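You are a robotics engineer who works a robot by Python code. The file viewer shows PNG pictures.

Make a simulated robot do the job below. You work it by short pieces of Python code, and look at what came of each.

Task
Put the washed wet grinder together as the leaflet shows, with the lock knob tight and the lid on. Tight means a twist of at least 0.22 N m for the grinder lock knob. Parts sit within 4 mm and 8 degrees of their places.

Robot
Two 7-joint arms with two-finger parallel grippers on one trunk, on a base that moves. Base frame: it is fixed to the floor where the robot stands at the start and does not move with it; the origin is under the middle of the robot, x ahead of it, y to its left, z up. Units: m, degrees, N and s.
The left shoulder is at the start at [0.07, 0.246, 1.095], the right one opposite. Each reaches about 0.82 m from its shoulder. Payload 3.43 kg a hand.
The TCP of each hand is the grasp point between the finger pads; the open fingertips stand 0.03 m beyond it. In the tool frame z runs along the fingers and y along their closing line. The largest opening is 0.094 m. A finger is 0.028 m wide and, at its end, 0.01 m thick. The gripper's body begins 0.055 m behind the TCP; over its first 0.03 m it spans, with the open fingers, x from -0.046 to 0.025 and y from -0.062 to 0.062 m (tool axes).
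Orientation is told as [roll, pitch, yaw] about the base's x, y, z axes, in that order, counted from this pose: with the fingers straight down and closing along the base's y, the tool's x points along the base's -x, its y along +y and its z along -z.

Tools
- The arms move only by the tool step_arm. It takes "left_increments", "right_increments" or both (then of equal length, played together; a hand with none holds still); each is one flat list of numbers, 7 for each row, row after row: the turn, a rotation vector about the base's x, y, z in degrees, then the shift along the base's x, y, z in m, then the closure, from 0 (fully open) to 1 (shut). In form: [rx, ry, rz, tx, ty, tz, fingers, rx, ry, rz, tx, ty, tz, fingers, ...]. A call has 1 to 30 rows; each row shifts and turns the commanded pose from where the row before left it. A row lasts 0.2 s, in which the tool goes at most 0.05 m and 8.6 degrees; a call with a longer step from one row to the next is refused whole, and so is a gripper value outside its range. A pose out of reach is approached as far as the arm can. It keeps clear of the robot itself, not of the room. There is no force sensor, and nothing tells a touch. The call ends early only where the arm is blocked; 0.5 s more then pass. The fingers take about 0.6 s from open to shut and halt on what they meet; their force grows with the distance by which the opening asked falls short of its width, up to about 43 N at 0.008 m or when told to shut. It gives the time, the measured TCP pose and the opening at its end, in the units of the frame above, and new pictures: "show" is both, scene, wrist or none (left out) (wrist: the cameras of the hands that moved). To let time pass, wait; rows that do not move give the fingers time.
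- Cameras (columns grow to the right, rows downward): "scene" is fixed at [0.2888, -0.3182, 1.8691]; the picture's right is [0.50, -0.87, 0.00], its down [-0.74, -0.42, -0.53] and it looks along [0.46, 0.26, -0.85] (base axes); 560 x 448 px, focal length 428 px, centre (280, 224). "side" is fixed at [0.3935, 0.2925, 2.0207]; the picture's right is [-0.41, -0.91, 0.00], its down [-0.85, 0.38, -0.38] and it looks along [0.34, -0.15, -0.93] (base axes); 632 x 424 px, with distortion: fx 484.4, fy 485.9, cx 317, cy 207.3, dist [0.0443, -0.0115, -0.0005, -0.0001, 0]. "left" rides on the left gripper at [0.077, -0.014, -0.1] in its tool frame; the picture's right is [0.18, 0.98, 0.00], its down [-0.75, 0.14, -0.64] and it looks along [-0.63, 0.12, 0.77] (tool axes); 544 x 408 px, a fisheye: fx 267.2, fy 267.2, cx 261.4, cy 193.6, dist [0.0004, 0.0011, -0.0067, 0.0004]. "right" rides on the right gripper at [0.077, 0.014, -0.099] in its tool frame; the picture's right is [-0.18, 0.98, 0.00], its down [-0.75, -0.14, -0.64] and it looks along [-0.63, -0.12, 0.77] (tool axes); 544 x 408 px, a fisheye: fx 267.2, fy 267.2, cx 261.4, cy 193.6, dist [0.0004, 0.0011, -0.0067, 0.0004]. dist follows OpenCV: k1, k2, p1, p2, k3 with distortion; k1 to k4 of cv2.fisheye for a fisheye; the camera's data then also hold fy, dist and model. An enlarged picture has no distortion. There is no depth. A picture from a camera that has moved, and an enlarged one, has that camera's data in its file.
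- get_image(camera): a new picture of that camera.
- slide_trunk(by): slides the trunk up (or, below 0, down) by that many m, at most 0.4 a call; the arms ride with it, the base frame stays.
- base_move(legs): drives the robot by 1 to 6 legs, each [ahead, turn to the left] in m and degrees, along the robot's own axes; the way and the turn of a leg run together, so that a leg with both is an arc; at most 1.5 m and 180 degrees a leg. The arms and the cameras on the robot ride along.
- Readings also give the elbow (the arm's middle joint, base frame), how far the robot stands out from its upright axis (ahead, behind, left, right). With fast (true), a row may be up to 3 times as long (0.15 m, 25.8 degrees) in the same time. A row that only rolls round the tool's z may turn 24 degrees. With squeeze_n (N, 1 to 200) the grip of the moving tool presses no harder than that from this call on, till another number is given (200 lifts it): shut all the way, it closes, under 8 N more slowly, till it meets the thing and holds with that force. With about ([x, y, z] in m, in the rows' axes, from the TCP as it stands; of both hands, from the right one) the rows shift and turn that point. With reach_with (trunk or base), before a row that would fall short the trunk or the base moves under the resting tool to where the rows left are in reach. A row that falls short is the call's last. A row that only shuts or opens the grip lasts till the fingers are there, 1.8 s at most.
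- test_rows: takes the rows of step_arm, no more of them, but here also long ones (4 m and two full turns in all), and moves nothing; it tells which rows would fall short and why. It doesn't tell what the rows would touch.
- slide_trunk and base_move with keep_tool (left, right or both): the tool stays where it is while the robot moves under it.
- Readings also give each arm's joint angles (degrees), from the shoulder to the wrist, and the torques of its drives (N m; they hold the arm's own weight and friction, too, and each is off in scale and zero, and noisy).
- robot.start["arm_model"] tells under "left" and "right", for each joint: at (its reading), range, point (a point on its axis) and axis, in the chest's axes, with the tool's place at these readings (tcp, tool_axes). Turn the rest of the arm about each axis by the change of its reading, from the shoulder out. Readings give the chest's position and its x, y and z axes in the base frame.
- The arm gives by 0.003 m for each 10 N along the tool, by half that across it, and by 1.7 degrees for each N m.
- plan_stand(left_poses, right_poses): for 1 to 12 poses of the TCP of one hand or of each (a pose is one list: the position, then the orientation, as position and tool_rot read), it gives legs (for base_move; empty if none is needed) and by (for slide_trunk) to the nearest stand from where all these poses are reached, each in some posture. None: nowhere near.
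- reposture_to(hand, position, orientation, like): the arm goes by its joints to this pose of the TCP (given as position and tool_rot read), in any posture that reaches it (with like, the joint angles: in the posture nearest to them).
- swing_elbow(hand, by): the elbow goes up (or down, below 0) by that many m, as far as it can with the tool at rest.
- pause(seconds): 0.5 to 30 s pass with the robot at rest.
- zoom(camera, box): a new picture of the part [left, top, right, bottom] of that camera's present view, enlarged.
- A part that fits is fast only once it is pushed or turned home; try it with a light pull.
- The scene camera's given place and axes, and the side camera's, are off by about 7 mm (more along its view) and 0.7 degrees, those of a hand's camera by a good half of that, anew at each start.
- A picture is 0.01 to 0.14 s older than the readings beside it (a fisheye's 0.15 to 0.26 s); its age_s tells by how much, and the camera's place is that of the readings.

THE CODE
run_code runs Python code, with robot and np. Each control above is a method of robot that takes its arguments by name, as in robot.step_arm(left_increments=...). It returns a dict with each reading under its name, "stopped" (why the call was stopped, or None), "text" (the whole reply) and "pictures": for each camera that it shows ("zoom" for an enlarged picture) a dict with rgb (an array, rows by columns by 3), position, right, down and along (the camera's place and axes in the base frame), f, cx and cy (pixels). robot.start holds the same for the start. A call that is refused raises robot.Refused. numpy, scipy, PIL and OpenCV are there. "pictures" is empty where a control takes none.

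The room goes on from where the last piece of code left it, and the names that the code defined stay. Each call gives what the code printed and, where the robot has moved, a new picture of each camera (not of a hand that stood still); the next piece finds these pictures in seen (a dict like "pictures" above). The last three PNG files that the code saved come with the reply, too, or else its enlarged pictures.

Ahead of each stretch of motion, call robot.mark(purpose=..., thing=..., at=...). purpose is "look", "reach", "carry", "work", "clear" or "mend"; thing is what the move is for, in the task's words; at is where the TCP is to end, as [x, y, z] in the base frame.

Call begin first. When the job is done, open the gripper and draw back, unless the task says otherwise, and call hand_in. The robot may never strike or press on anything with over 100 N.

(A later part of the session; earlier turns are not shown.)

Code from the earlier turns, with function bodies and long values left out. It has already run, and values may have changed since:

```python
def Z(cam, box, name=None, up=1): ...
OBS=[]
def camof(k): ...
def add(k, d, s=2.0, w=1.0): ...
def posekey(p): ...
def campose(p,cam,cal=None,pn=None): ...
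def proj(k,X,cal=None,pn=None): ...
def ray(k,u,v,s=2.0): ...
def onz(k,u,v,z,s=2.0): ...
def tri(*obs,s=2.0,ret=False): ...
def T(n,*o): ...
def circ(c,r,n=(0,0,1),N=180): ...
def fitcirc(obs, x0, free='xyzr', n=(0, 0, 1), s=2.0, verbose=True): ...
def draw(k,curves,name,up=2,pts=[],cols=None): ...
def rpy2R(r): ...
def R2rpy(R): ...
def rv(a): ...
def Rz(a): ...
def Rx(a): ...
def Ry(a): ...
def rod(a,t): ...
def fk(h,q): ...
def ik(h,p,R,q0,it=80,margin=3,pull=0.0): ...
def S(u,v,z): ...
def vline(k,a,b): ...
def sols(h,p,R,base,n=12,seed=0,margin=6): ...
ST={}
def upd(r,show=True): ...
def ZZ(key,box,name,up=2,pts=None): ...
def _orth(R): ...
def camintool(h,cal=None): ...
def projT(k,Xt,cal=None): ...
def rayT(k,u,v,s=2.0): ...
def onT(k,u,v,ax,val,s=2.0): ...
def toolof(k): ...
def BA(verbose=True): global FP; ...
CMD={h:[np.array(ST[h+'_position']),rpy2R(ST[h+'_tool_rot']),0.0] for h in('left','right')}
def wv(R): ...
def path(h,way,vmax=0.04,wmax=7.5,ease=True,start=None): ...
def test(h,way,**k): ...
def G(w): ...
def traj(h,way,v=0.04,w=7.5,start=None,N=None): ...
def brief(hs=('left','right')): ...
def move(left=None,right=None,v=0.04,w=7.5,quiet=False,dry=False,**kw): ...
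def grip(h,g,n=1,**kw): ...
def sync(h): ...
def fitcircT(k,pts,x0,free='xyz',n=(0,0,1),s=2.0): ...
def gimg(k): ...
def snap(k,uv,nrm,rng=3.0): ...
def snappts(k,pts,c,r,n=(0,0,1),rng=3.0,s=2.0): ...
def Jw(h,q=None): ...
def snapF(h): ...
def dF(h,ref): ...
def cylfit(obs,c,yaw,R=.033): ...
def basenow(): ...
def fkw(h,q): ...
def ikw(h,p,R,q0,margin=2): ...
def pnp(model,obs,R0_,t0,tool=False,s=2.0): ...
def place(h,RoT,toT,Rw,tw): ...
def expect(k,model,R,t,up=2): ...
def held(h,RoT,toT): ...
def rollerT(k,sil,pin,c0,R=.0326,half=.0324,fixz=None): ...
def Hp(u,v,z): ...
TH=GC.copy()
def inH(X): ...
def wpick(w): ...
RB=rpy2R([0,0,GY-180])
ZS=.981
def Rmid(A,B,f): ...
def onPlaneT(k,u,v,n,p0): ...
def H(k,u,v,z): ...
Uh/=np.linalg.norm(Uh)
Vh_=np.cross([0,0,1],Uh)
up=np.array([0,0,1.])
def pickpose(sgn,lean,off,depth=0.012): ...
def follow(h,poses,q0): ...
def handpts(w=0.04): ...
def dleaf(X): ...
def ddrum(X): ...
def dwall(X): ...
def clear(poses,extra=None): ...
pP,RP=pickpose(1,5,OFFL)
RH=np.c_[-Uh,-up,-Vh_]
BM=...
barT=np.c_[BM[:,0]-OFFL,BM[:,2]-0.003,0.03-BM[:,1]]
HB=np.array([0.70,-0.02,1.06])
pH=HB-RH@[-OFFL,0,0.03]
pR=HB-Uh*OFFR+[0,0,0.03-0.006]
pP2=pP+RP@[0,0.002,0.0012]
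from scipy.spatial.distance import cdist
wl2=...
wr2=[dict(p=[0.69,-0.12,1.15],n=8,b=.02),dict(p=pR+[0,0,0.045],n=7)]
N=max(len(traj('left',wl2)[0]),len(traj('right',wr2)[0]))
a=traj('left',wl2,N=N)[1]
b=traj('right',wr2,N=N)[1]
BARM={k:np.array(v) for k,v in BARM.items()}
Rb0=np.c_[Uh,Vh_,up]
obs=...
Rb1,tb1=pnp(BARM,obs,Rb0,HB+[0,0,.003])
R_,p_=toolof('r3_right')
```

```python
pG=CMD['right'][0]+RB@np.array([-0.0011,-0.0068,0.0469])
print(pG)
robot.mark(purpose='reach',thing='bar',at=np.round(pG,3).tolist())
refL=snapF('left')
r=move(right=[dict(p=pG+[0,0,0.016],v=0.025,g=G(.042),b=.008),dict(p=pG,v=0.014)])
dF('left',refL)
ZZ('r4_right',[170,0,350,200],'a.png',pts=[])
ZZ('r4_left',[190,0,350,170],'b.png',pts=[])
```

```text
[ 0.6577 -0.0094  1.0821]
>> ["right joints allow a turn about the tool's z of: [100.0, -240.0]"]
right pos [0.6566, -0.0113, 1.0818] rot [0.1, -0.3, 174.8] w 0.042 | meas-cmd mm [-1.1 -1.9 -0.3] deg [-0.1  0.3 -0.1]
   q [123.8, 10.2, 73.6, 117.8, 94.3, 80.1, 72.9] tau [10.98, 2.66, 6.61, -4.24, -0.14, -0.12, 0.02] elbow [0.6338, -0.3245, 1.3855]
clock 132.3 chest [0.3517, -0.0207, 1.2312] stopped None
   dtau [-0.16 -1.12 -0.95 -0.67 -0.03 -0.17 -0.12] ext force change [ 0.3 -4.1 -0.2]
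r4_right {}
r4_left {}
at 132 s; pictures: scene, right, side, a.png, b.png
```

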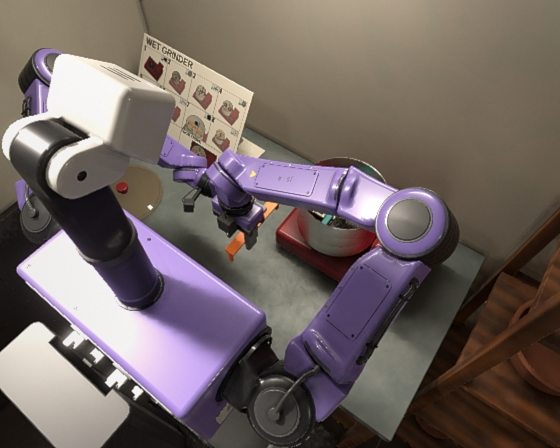

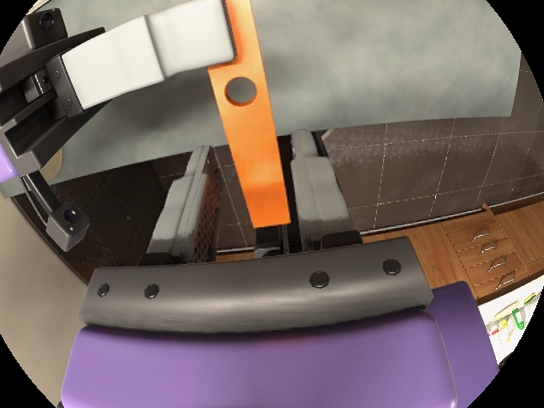

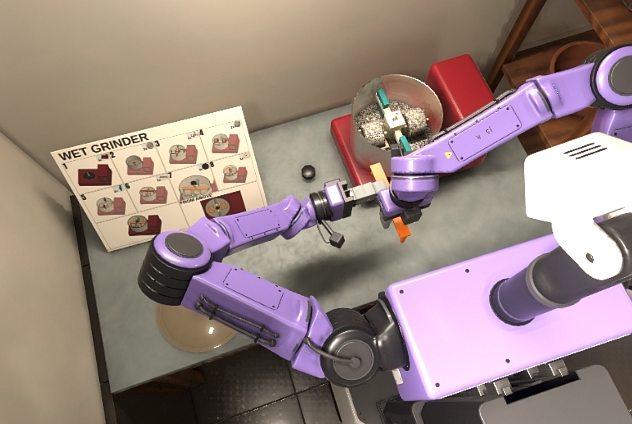

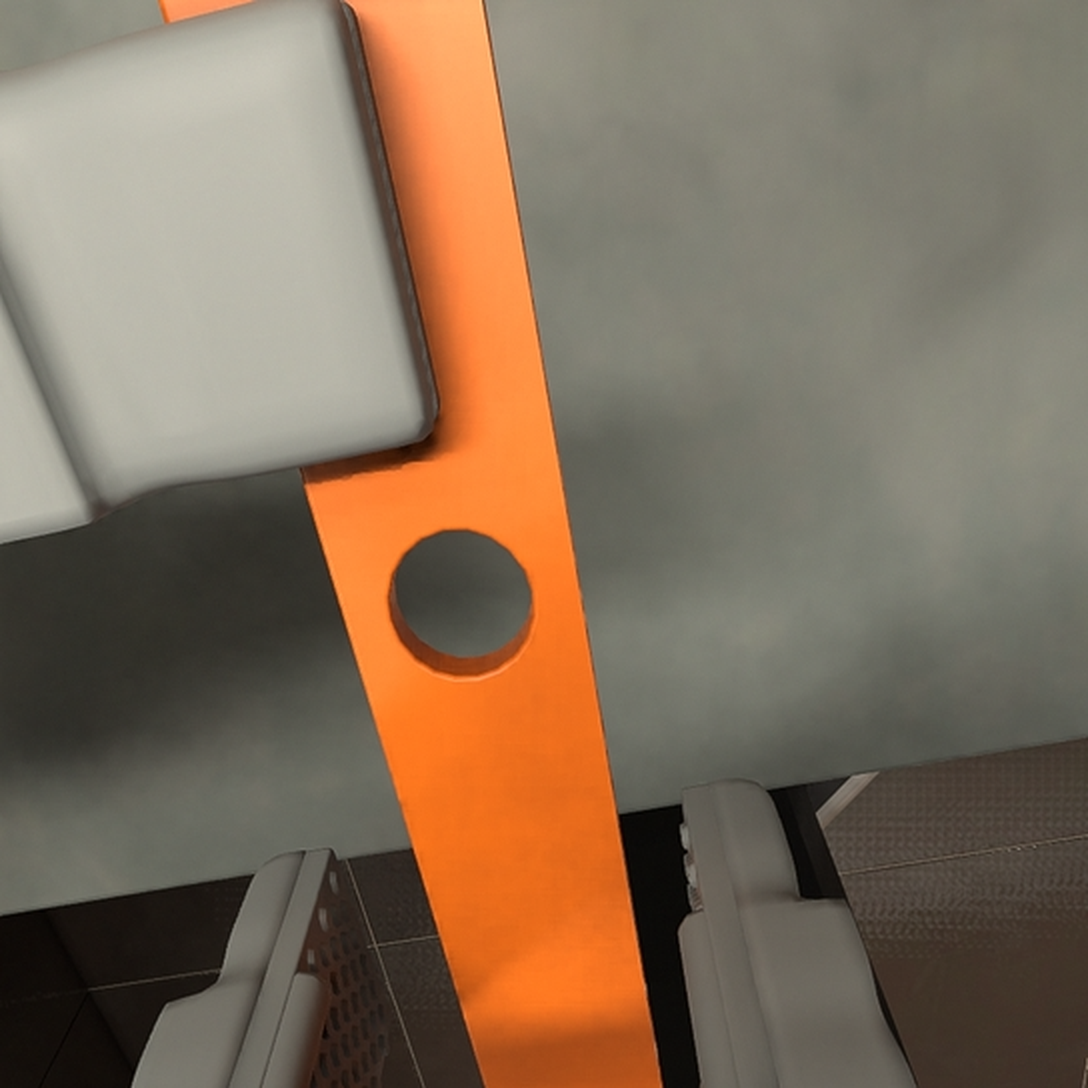

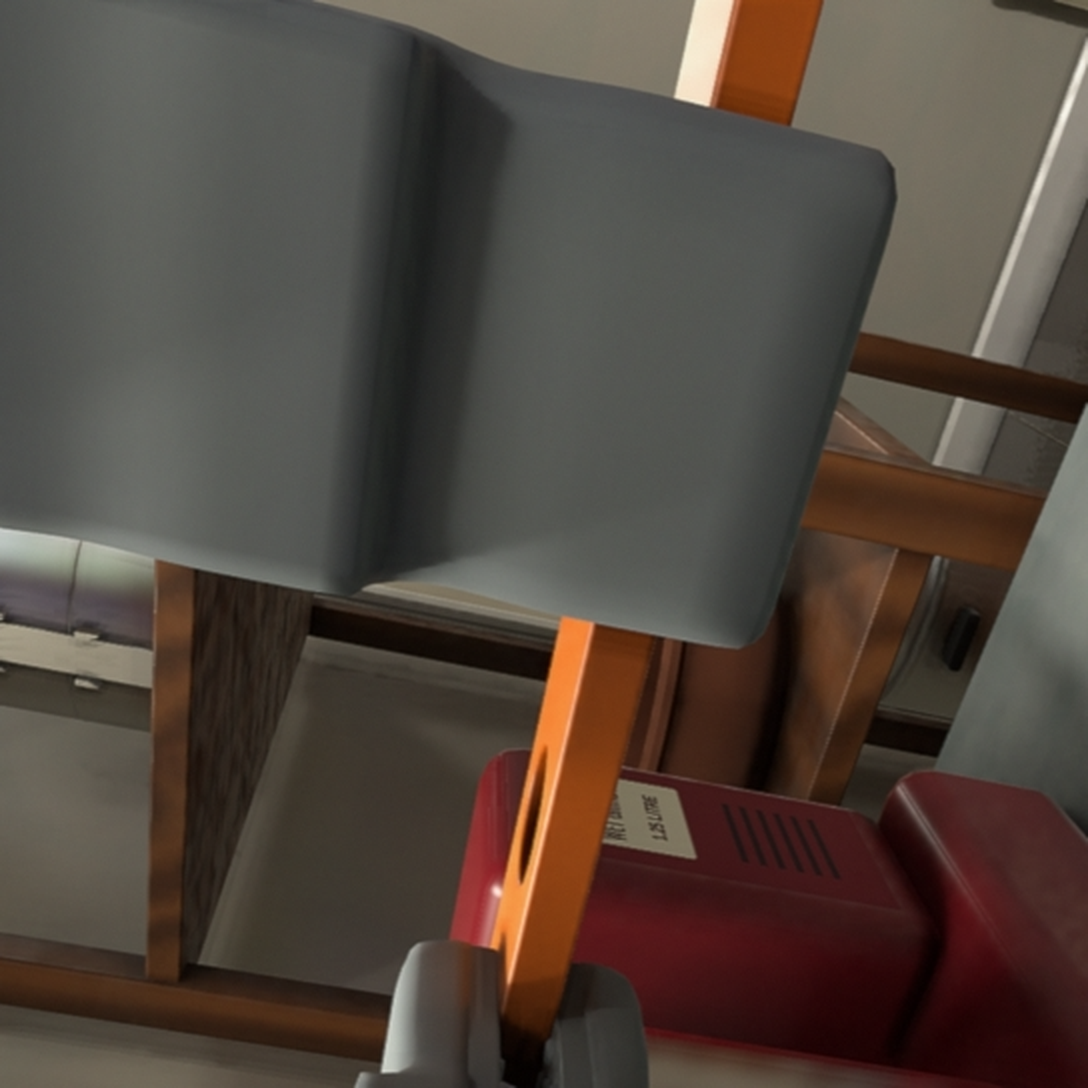

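```python
for z in(0.020,0.022):
    print(z,[np.round(1000*onT('r4_right',*uv,2,z),1).tolist() for uv in[(302,470),(483,1087),(484,0),(661,1087),(462,605)]])
# right fingertip height in the left tool frame (near finger, outer face about 48 mm from the bar's centre line toward the left hand)
for uv in[(893,175),(765,625)]: print(np.round(1000*onT('r4_left',*uv,2,0.030-0.029),1))
for uv in[(737,0),(823,0),(592,622),(655,633)]: print(np.round(1000*onT('r4_left',*uv,2,0.018),1))
```

```text
0.02 [[57.3, -9.5, 20.0], [-20.1, -9.7, 20.0], [85.3, 14.0, 20.0], [-24.5, 14.0, 20.0], [42.7, 2.2, 20.0]]
0.022 [[56.9, -10.0, 22.0], [-21.8, -10.2, 22.0], [85.5, 14.0, 22.0], [-26.2, 14.0, 22.0], [42.1, 2.0, 22.0]]
[87.   7.4  1. ]
[60.   8.1  1. ]
[94.3 -2.5 18. ]
[95.4  3.2 18. ]
[53.3 -2.6 18. ]
[53.4  3.1 18. ]
at 132 s; pictures: none, as the robot has not moved
```

```python
refL=snapF('left'); refR=snapF('right')
r=move(right=[dict(p=CMD['right'][0]+RB@[0,0.0019,-0.001],g=G(.030),n=2),dict(g=1.0,n=2)])
dF('left',refL); dF('right',refR)
ZZ('r5_right',[170,0,350,200],'a.png',pts=[])
```

```text
>> ["right joints allow a turn about the tool's z of: [100.0, -240.0]"]
right pos [0.6563, -0.0129, 1.0811] rot [0.2, -0.2, 174.7] w 0.023 | meas-cmd mm [-1.2 -1.6 -2. ] deg [-0.2  0.2 -0.2]
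   q [123.9, 10.5, 73.6, 118.0, 94.3, 80.2, 72.8] tau [10.87, 2.69, 6.91, -4.42, -0.07, -0.22, -0.03] elbow [0.6302, -0.3271, 1.3847]
clock 133.7 chest [0.3517, -0.0206, 1.2311] stopped None
   dtau [ 0.28  0.46 -0.16  0.1  -0.01  0.14  0.1 ] ext force change [-0.1  0.4  0.6]
   dtau [-0.11  0.03  0.3  -0.18  0.07 -0.1  -0.05] ext force change [ 0.2 -0.7 -0.4]
r5_right {}
at 134 s; pictures: scene, right, side, a.png
```

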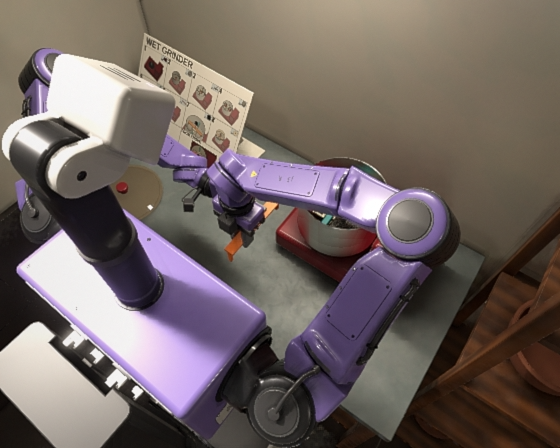

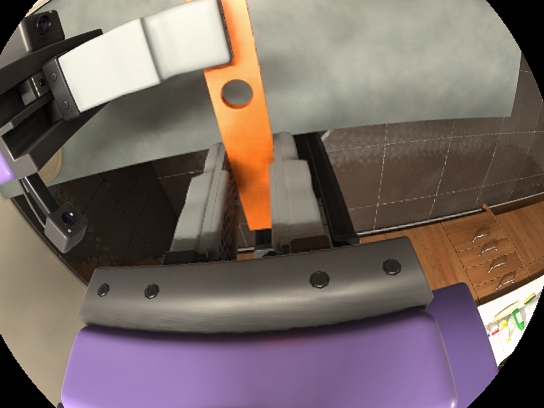

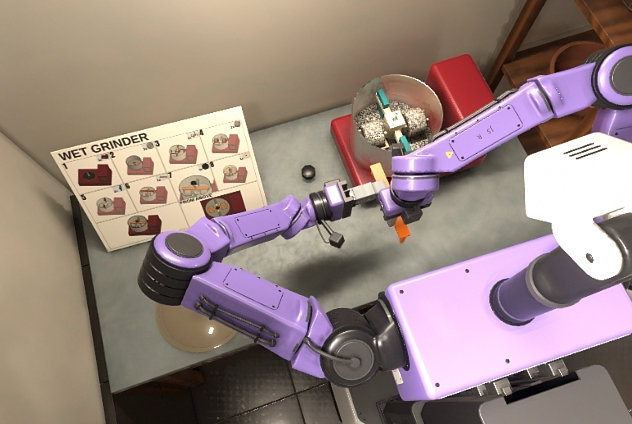

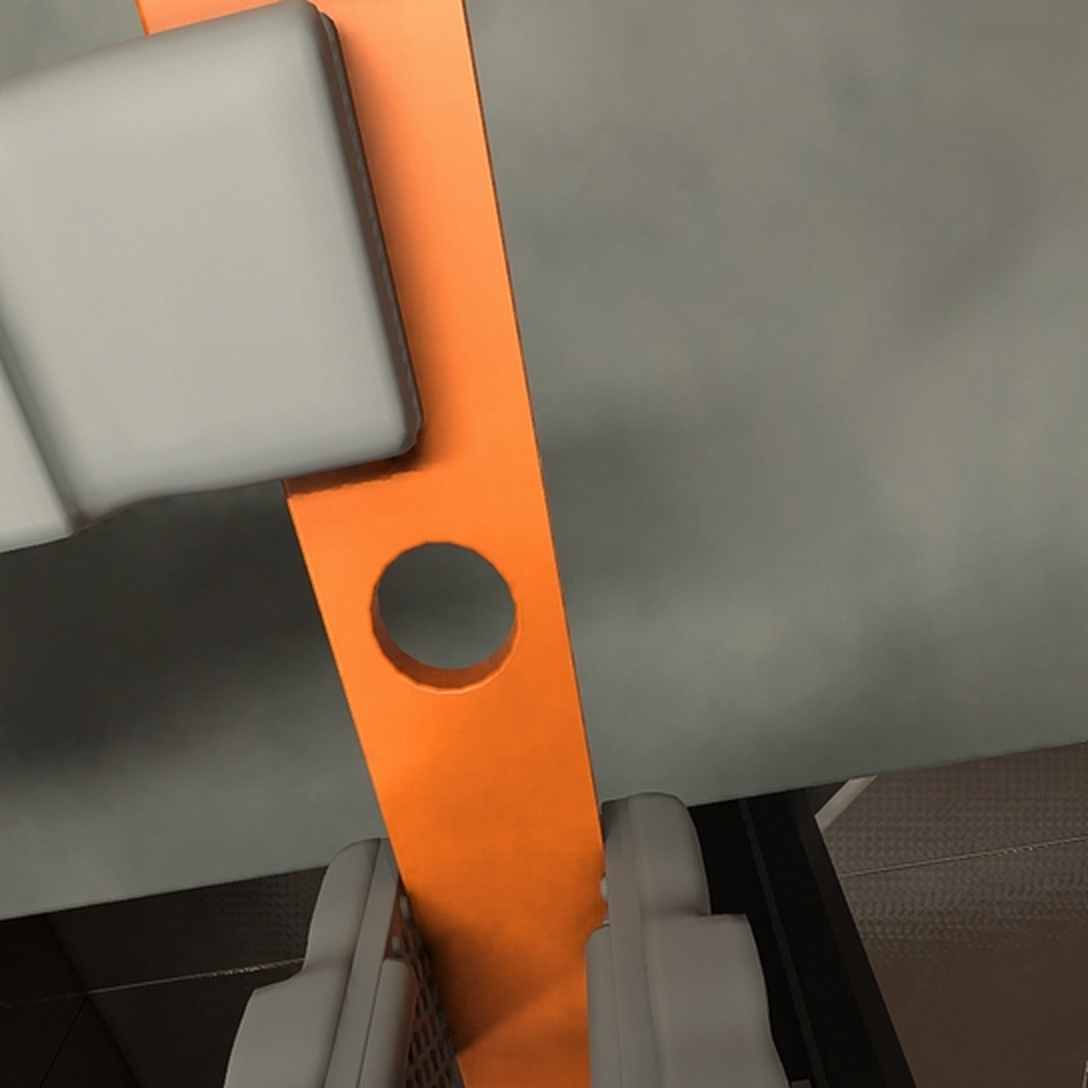

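```python
robot.mark(purpose='clear',thing='bar',at=np.round(pH+Vh_*0.035,3).tolist())
r=move(left=[dict(g=G(.03),n=2),dict(p=pH+Vh_*0.035,g=G(.04),v=0.025)],quiet=True)
brief()
ZZ('r6_right',[170,0,350,200],'a.png',pts=[])
RF=Rz(90)@RB
holeT=np.array([0.042,0,0.0195])
barR=np.c_[BM[:,0]+holeT[0],BM[:,1],BM[:,2]+holeT[2]]
pF=Hp(0,0,1.009)-RF@holeT   # seated
pF0=pF+[0,0,0.033]
wr3=[dict(dp=[0.01,-0.02,0.035],b=.02),dict(p=pF+[-0.04,0.01,0.097],R=RF,b=.03),dict(p=pF+[0,0,0.085],b=.02),dict(p=pF0,v=.025)]
KN=np.array([0.932,0.0762,0.8435]); RK=rpy2R([0,0,26.5])
pK0=KN+[0,0,0.017+0.055]
wl3=[dict(p=[0.78,0.11,1.04],R=Rmid(RH,RK,.35),b=.04),dict(p=[0.90,0.09,0.97],R=RK,g=G(.058),b=.04),dict(p=pK0)]
N=max(len(traj('left',wl3)[0]),len(traj('right',wr3)[0]))
a=traj('left',wl3,N=N)[1]; b=traj('right',wr3,N=N)[1]
print([int(1000*cdist(x[0]+handpts(.05)@x[1].T,y[0]+np.r_[handpts(.024),barR]@y[1].T).min()) for x,y in zip(a,b)])
print(clear(a)); print([ (np.round((y[0]+barR@y[1].T)[:,2].min(),3), np.round(np.linalg.norm((y[0]+barR@y[1].T)[:,:2]-TH[:2],axis=1).max(),3)) for y in b])
o=follow('left',a,ST['left_joint angles']); print(np.round(o[-1][0]),max(e for q,e in o),fkw('left',o[-1][0])[2][3])
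move(left=wl3,right=wr3,dry=True)
```

```text
>> ["left joints allow a turn about the tool's z of: [140.0, -220.0]"]
left pos [0.7338, 0.0412, 1.0602] rot [-89.9, 0.1, -4.8] w 0.0396 | meas-cmd mm [-1.9 -0.9  0.2] deg [0.1 0.1 0.3]
   q [124.9, 54.4, 15.8, 124.4, 62.6, -62.0, -49.9] tau [13.72, -4.88, 6.83, -0.25, 0.34, -0.71, -0.27] elbow [0.638, 0.4273, 1.3087]
right pos [0.6564, -0.013, 1.0808] rot [0.2, -0.2, 174.7] w 0.0229 | meas-cmd mm [-1.1 -1.7 -2.3] deg [-0.2  0.2 -0.2]
   q [123.7, 10.4, 73.4, 118.0, 94.2, 80.0, 72.9] tau [11.71, 3.32, 6.95, -3.96, -0.01, -0.06, 0.01] elbow [0.6353, -0.3256, 1.388]
clock 136.1 chest [0.3515, -0.0205, 1.2318] stopped None
r6_right {}
[38, 35, 53, 66, 79, 89, 93, 93, 92, 93, 97, 89, 85, 82, 83, 84, 79, 72, 65]
{'leaflet': np.float64(54.0), 'drum': np.float64(35.0), 'wall': np.float64(105.0), 'table': np.float64(67.0)}
[(np.float64(1.018), np.float64(0.323)), (np.float64(1.034), np.float64(0.315)), (np.float64(1.053), np.float64(0.297)), (np.float64(1.053), np.float64(0.278)), (np.float64(1.054), np.float64(0.258)), (np.float64(1.055), np.float64(0.239)), (np.float64(1.055), np.float64(0.219)), (np.float64(1.056), np.float64(0.199)), (np.float64(1.056), np.float64(0.18)), (np.float64(1.057), np.float64(0.161)), (np.float64(1.058), np.float64(0.143)), (np.float64(1.058), np.float64(0.132)), (np.float64(1.059), np.float64(0.126)), (np.float64(1.059), np.float64(0.119)), (np.float64(1.059), np.float64(0.109)), (np.float64(1.051), np.float64(0.093)), (np.float64(1.032), np.float64(0.089)), (np.float64(1.008), np.float64(0.089)), (np.float64(0.996), np.float64(0.089))]
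[119. -20.  -8.  80.  38. -48.  40.] 5.8238101590321686e-05 [0.6911 0.0934 1.3388]
18 rows: every row is in reach
at 136 s; pictures: scene, left, side, a.png
```

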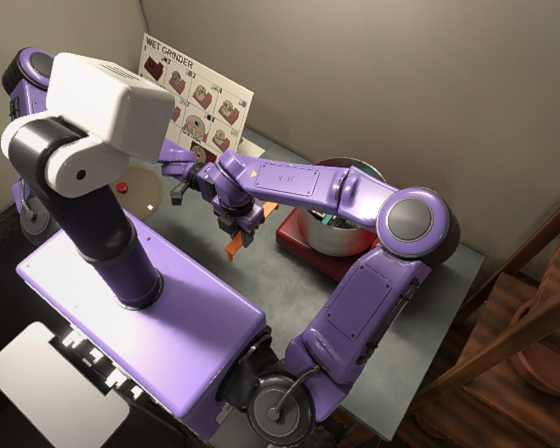

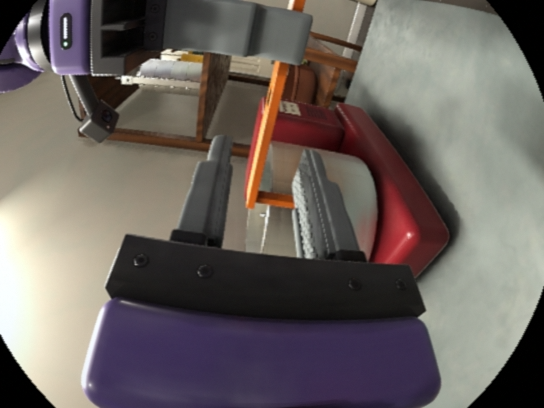

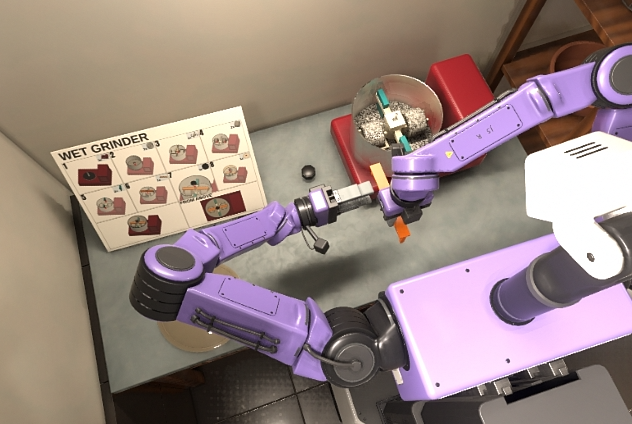

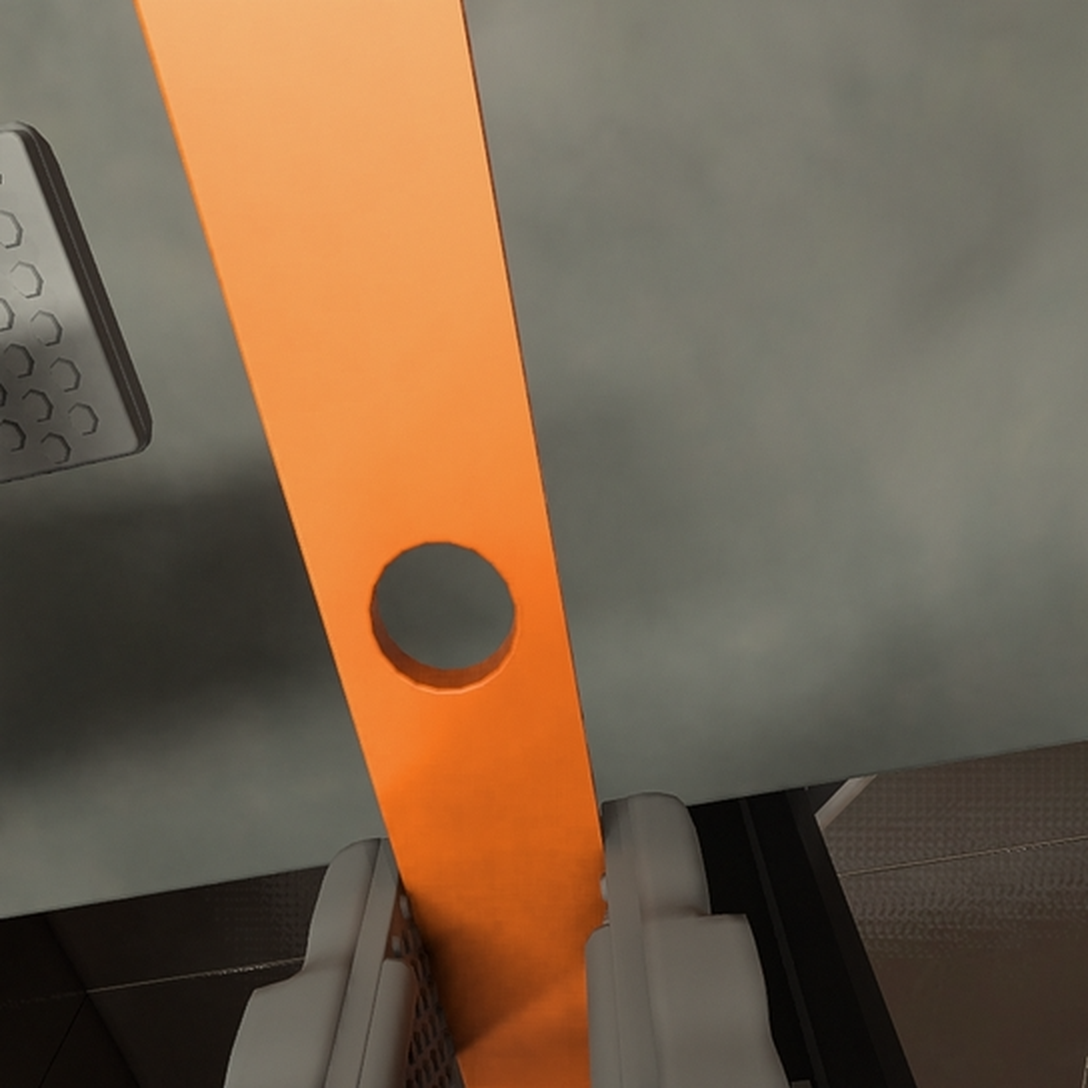

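```python
pF0=pF+[0,0,0.036]
wr3=[dict(dp=[0.01,-0.035,0.04],b=.02),dict(p=[0.76,-0.15,1.127],R=Rz(45)@RB,b=.04),dict(p=pF+[-0.03,0.0,0.097],R=RF,b=.02),dict(p=pF+[0,0,0.085],b=.015),dict(p=pF0,v=.025)]
b=traj('right',wr3)[1]; x=CMD['left']
print([int(1000*cdist(x[0]+handpts(.04)@x[1].T,y[0]+np.r_[handpts(.024),barR]@y[1].T).min()) for y in b])
print([(round(float((y[0]+barR@y[1].T)[:,2].min()),3), round(float(np.linalg.norm((y[0]+barR@y[1].T)[:,:2]-TH[:2],axis=1).max()),3)) for y in b])
robot.mark(purpose='carry',thing='bar',at=np.round(pF,3).tolist())
if move(right=wr3,dry=True):
    r=move(right=wr3)
    ZZ('r7_right',[150,0,370,240],'a.png',pts=['tip','gFL','gFR','gNL','gNR'])
    ZZ('r7_side',[350,75,440,165],'b.png',pts=['tip','gFL','gFR','gNL','gNR'])
    ZZ('r7_scene',[295,155,395,245],'c.png',pts=['tip','gFL','gFR','gNL','gNR'])
```

```text
[34, 33, 50, 57, 68, 83, 94, 105, 115, 122, 127, 129, 130, 132, 134, 148, 162, 163, 158]
[(1.018, 0.323), (1.032, 0.314), (1.055, 0.297), (1.058, 0.278), (1.059, 0.258), (1.059, 0.239), (1.06, 0.22), (1.061, 0.203), (1.061, 0.186), (1.061, 0.17), (1.061, 0.154), (1.061, 0.138), (1.061, 0.124), (1.06, 0.112), (1.06, 0.103), (1.054, 0.093), (1.035, 0.089), (1.011, 0.089), (0.999, 0.089)]
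18 rows: every row is in reach
>> ["right joints allow a turn about the tool's z of: [240.0, -100.0]"]
right pos [0.8938, -0.1873, 1.0648] rot [-0.1, 0.0, -95.0] w 0.0229 | meas-cmd mm [-1.2 -0.   0.3] deg [0.  0.1 0.1]
   q [114.3, 22.7, 59.5, 82.4, 90.1, 88.3, -67.7] tau [16.64, 0.61, 7.16, -3.87, -0.05, -0.14, 0.04] elbow [0.6372, -0.3904, 1.3318]
clock 140.2 chest [0.3515, -0.0202, 1.2318] stopped None
r7_right {'tip': (470, 489), 'gFL': (591, 265), 'gFR': (625, 553), 'gNL': (314, 322), 'gNR': (392, 593)}
r7_side {'tip': (648, 358), 'gFL': (535, 368), 'gFR': (678, 327), 'gNL': (592, 494), 'gNR': (737, 452)}
r7_scene {'tip': (551, 377), 'gFL': (513, 346), 'gFR': (651, 422), 'gNL': (428, 451), 'gNR': (567, 531)}
at 140 s; pictures: scene, right, side, a.png, b.png, c.png
```

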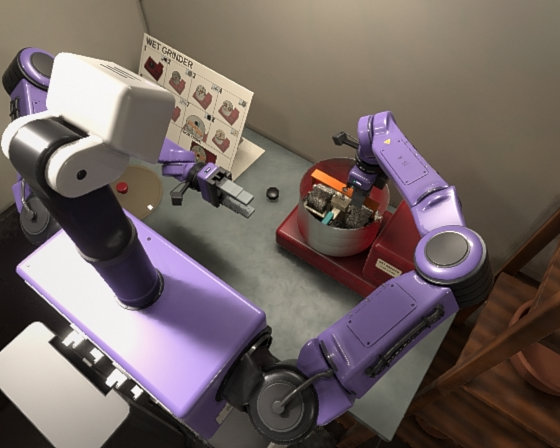

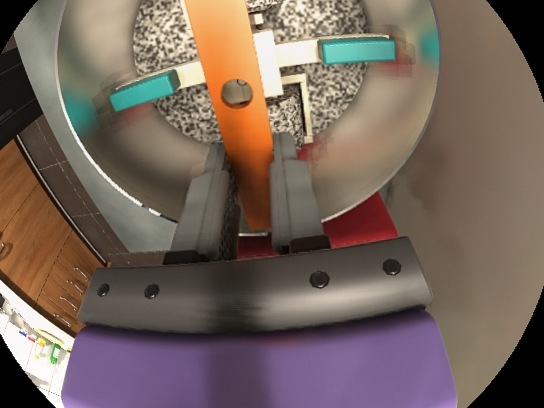

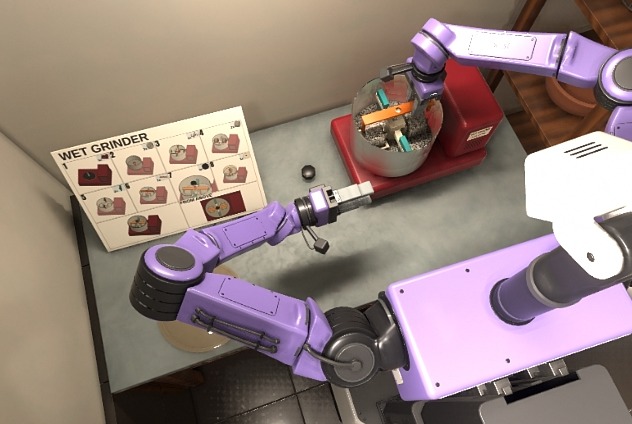

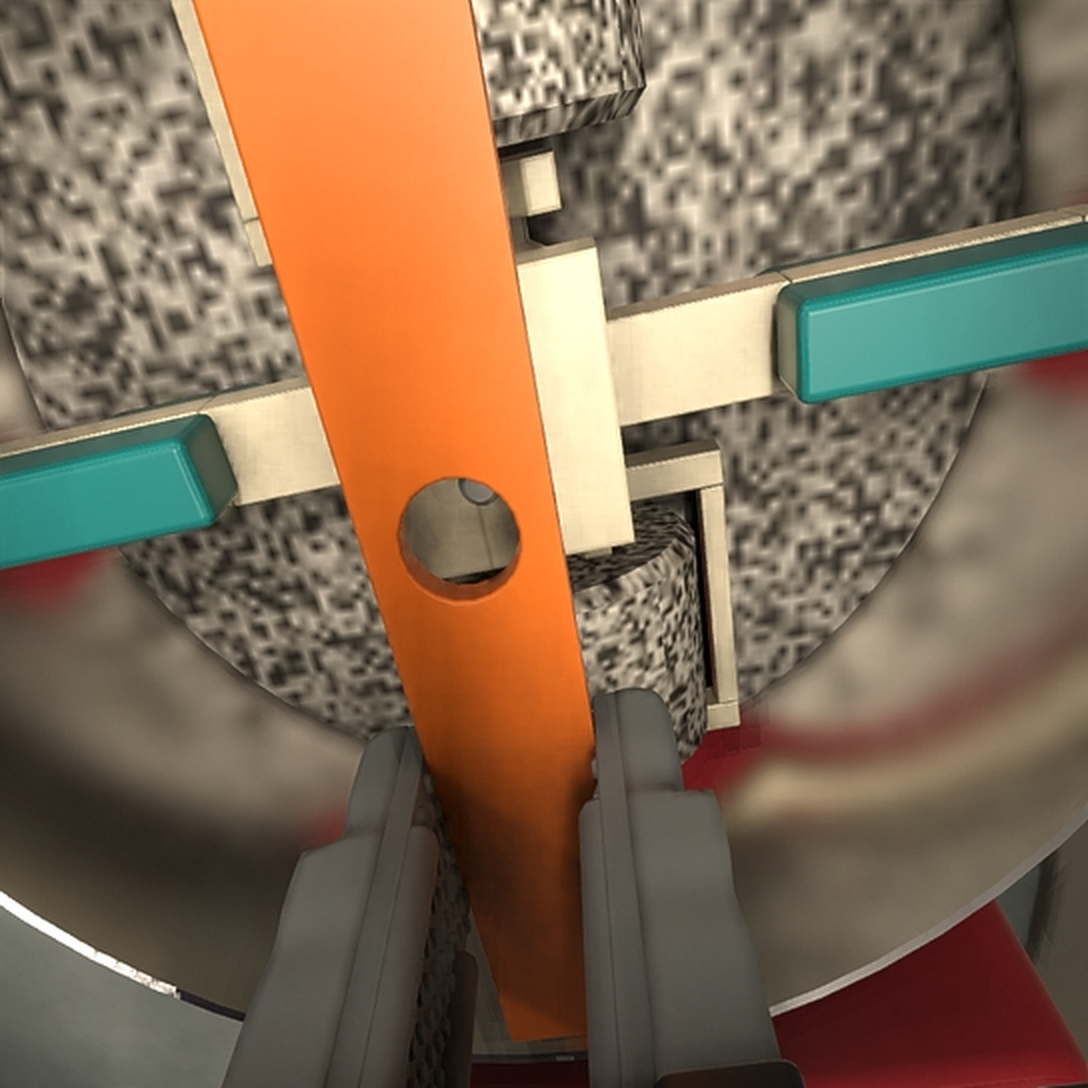

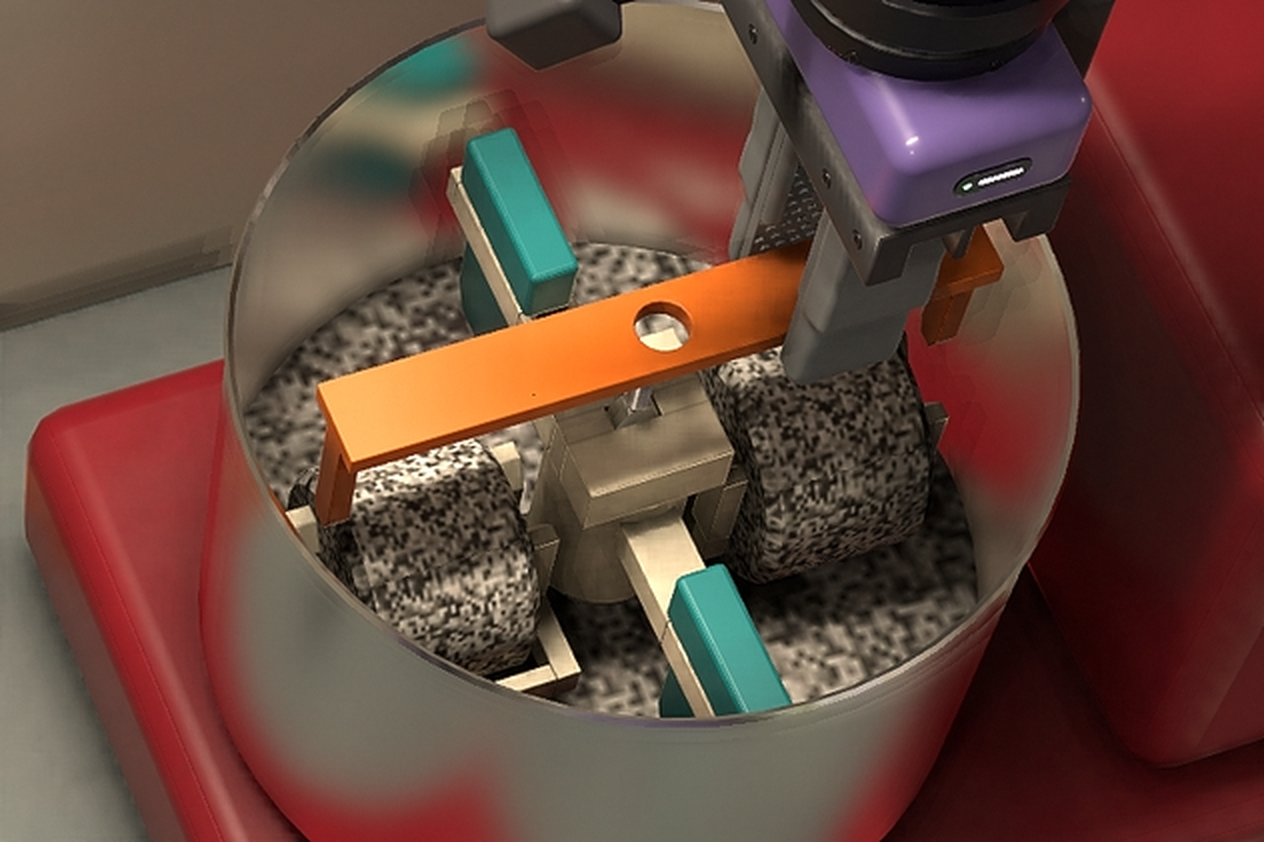

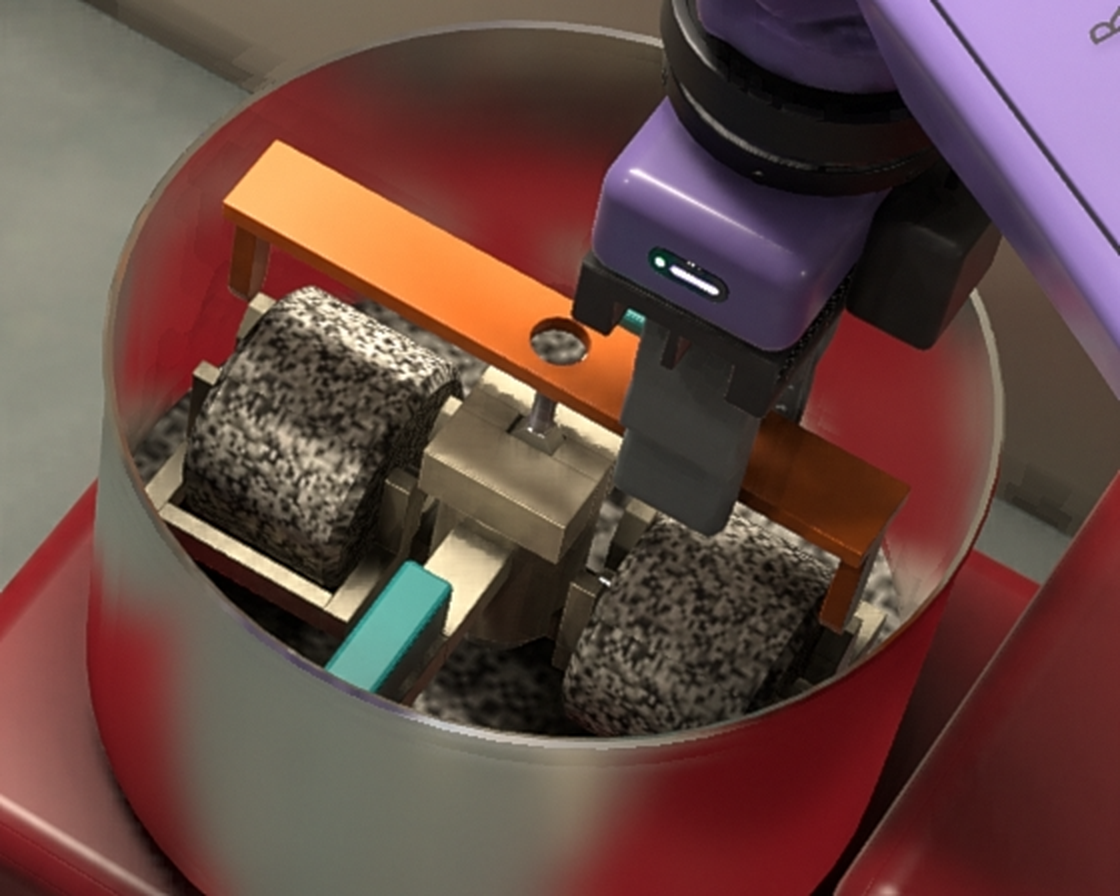

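```python
print('right: block',H('r7_right',596,246,1.003),H('r7_right',633,543,1.003),'tip',H('r7_right',478,490,1.0274))
print(' arms',[H('r7_right',*uv,ZS).tolist() for uv in[(608,322),(783,283),(1085,217),(620,425),(780,392),(213,405),(305,388),(0,452),(240,505),(338,485)]])
print('side: block',H('r7_side',592,497,1.003),H('r7_side',733,453,1.003),' scene:',H('r7_scene',424,452,1.003),H('r7_scene',565,531,1.003))
for a,b in [((318,384),(277,141)),((350,463),(223,205)),((1004,265),(861,555)),((663,326),(560,341)),((592,497),(424,452)),((733,453),(565,531))]:
    X,e=tri(('r7_side',*a),('r7_scene',*b),ret=True); print(inH(X),round(X[2],4),np.round(e,2))
for z in(1.044,1.046):
    print(z,'right',[H('r7_right',*uv,z).tolist() for uv in[(460,538),(513,1040),(193,0),(471,0),(420,745),(592,720)]])
print('prongs side',[H('r7_side',*uv,0.977).tolist() for uv in[(285,513),(307,505),(296,531),(924,408),(941,403),(949,420)]])
print('prongs scene',[H('r7_scene',*uv,0.977).tolist() for uv in[(192,373),(204,361),(222,370),(210,384),(247,304),(259,292),(277,301)]])
print('prongs r1',[H('r1_side',*uv,0.977).tolist() for uv in[(241,525),(268,516),(252,541),(277,534),(916,315),(936,308),(943,326),(962,405),(980,400),(988,417),(966,424)]])
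```

```text
right: block [21.6 22.3 -0. ] [ 21.6 -18.5  -0. ] tip [ 1.5  0.7 24.4]
 arms [[22.5, 9.8, -22.0], [50.8, 10.1, -22.0], [96.7, 10.4, -22.0], [22.4, -5.7, -22.0], [49.9, -5.5, -22.0], [-45.8, 9.9, -22.0], [-29.4, 9.5, -22.0], [-85.9, 9.5, -22.0], [-47.6, -6.5, -22.0], [-28.9, -6.4, -22.0]]
side: block [-20.  21.  -0.] [-19.8 -18.5  -0. ]  scene: [-20.1  21.3  -0. ] [-20.2 -19.1  -0. ]
[11.2 88.4 41.2] 1.0443 [0.03 0.03]
[-12.1  88.7  39.9] 1.0429 [0.22 0.22]
[-13. -88.  41.] 1.0441 [0.39 0.39]
[-1.   0.3 41.1] 1.0441 [0.07 0.07]
[-20.3  21.2   0.4] 1.0034 [0.07 0.07]
[-19.4 -18.9  -1.1] 1.002 [0.11 0.11]
1.044 right [[0.1, 0.1, 41.0], [-11.9, -88.9, 41.0], [-12.1, 50.3, 41.0], [12.4, 45.9, 41.0], [-12.3, -26.7, 41.0], [12.1, -27.1, 41.0]]
1.046 right [[0.4, 0.7, 43.0], [-11.4, -86.7, 43.0], [-11.6, 50.1, 43.0], [12.5, 45.7, 43.0], [-11.8, -25.6, 43.0], [12.2, -26.1, 43.0]]
prongs side [[15.3, 89.8, -26.0], [15.7, 83.5, -26.0], [9.3, 89.1, -26.0], [-10.2, -82.5, -26.0], [-10.3, -87.5, -26.0], [-15.8, -87.3, -26.0]]
prongs scene [[-16.4, 90.2, -26.0], [-11.4, 89.8, -26.0], [-11.1, 84.5, -26.0], [-16.6, 84.5, -26.0], [10.5, 90.8, -26.0], [15.6, 90.4, -26.0], [15.9, 85.0, -26.0]]
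prongs r1 [[15.1, 90.0, -26.0], [15.3, 83.1, -26.0], [10.3, 89.1, -26.0], [10.1, 82.9, -26.0], [16.4, -82.9, -26.0], [16.6, -88.2, -26.0], [11.5, -87.7, -26.0], [-10.1, -83.1, -26.0], [-10.2, -87.7, -26.0], [-15.1, -87.5, -26.0], [-15.2, -81.8, -26.0]]
at 140 s; pictures: none, as the robot has not moved
```

```python
ref=snapF('right')
RF2=Rz(0.4)@RF
ph=CMD['right'][0]+RF@holeT+Uh*0.0010+Vh_*0.0008
p1=ph-RF2@holeT
r=move(right=[dict(p=p1+[0,0,-0.003],R=RF2,n=1),dict(p=p1+[0,0,-0.014],v=0.006)],quiet=True)
F=dF('right',ref)
if np.linalg.norm(F)<4:
    r=move(right=[dict(p=p1+[0,0,-0.027],v=0.006)]); F=dF('right',ref)
ZZ('r8_right',[150,0,370,240],'a.png',pts=['tip','gFL','gFR','gNL','gNR'])
ZZ('r8_side',[350,75,440,165],'b.png',pts=['tip','gFL','gFR','gNL','gNR'])
ZZ('r8_scene',[295,155,395,245],'c.png',pts=['tip','gFL','gFR','gNL','gNR'])
```

```text
>> ["right joints allow a turn about the tool's z of: [240.0, -100.0]"]
   dtau [ 0.4  -1.03  0.33 -0.02 -0.01  0.    0.01] ext force change [-0.1 -0.5 -0.6]
>> ["right joints allow a turn about the tool's z of: [240.0, -100.0]"]
right pos [0.8947, -0.1879, 1.0362] rot [-0.2, 0.0, -95.1] w 0.0229 | meas-cmd mm [-1.7 -1.3 -1.3] deg [ 0.   0.2 -0.4]
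   q [111.3, 22.3, 59.0, 82.1, 89.2, 85.4, -66.1] tau [17.1, 0.03, 7.37, -3.45, -0.08, -0.15, 0.05] elbow [0.6442, -0.39, 1.3197]
clock 142.3 chest [0.3514, -0.0203, 1.2318] stopped None
   dtau [ 0.46 -0.58  0.21  0.42 -0.03 -0.01  0.01] ext force change [ 0.1 -0.4 -0.2]
r8_right {'tip': (448, 562), 'gFL': (595, 287), 'gFR': (635, 620), 'gNL': (263, 355), 'gNR': (363, 664)}
r8_side {'tip': (648, 358), 'gFL': (535, 368), 'gFR': (678, 327), 'gNL': (592, 494), 'gNR': (737, 452)}
r8_scene {'tip': (551, 377), 'gFL': (513, 346), 'gFR': (651, 422), 'gNL': (428, 451), 'gNR': (567, 531)}
at 142 s; pictures: scene, right, side, a.png, b.png, c.png
```

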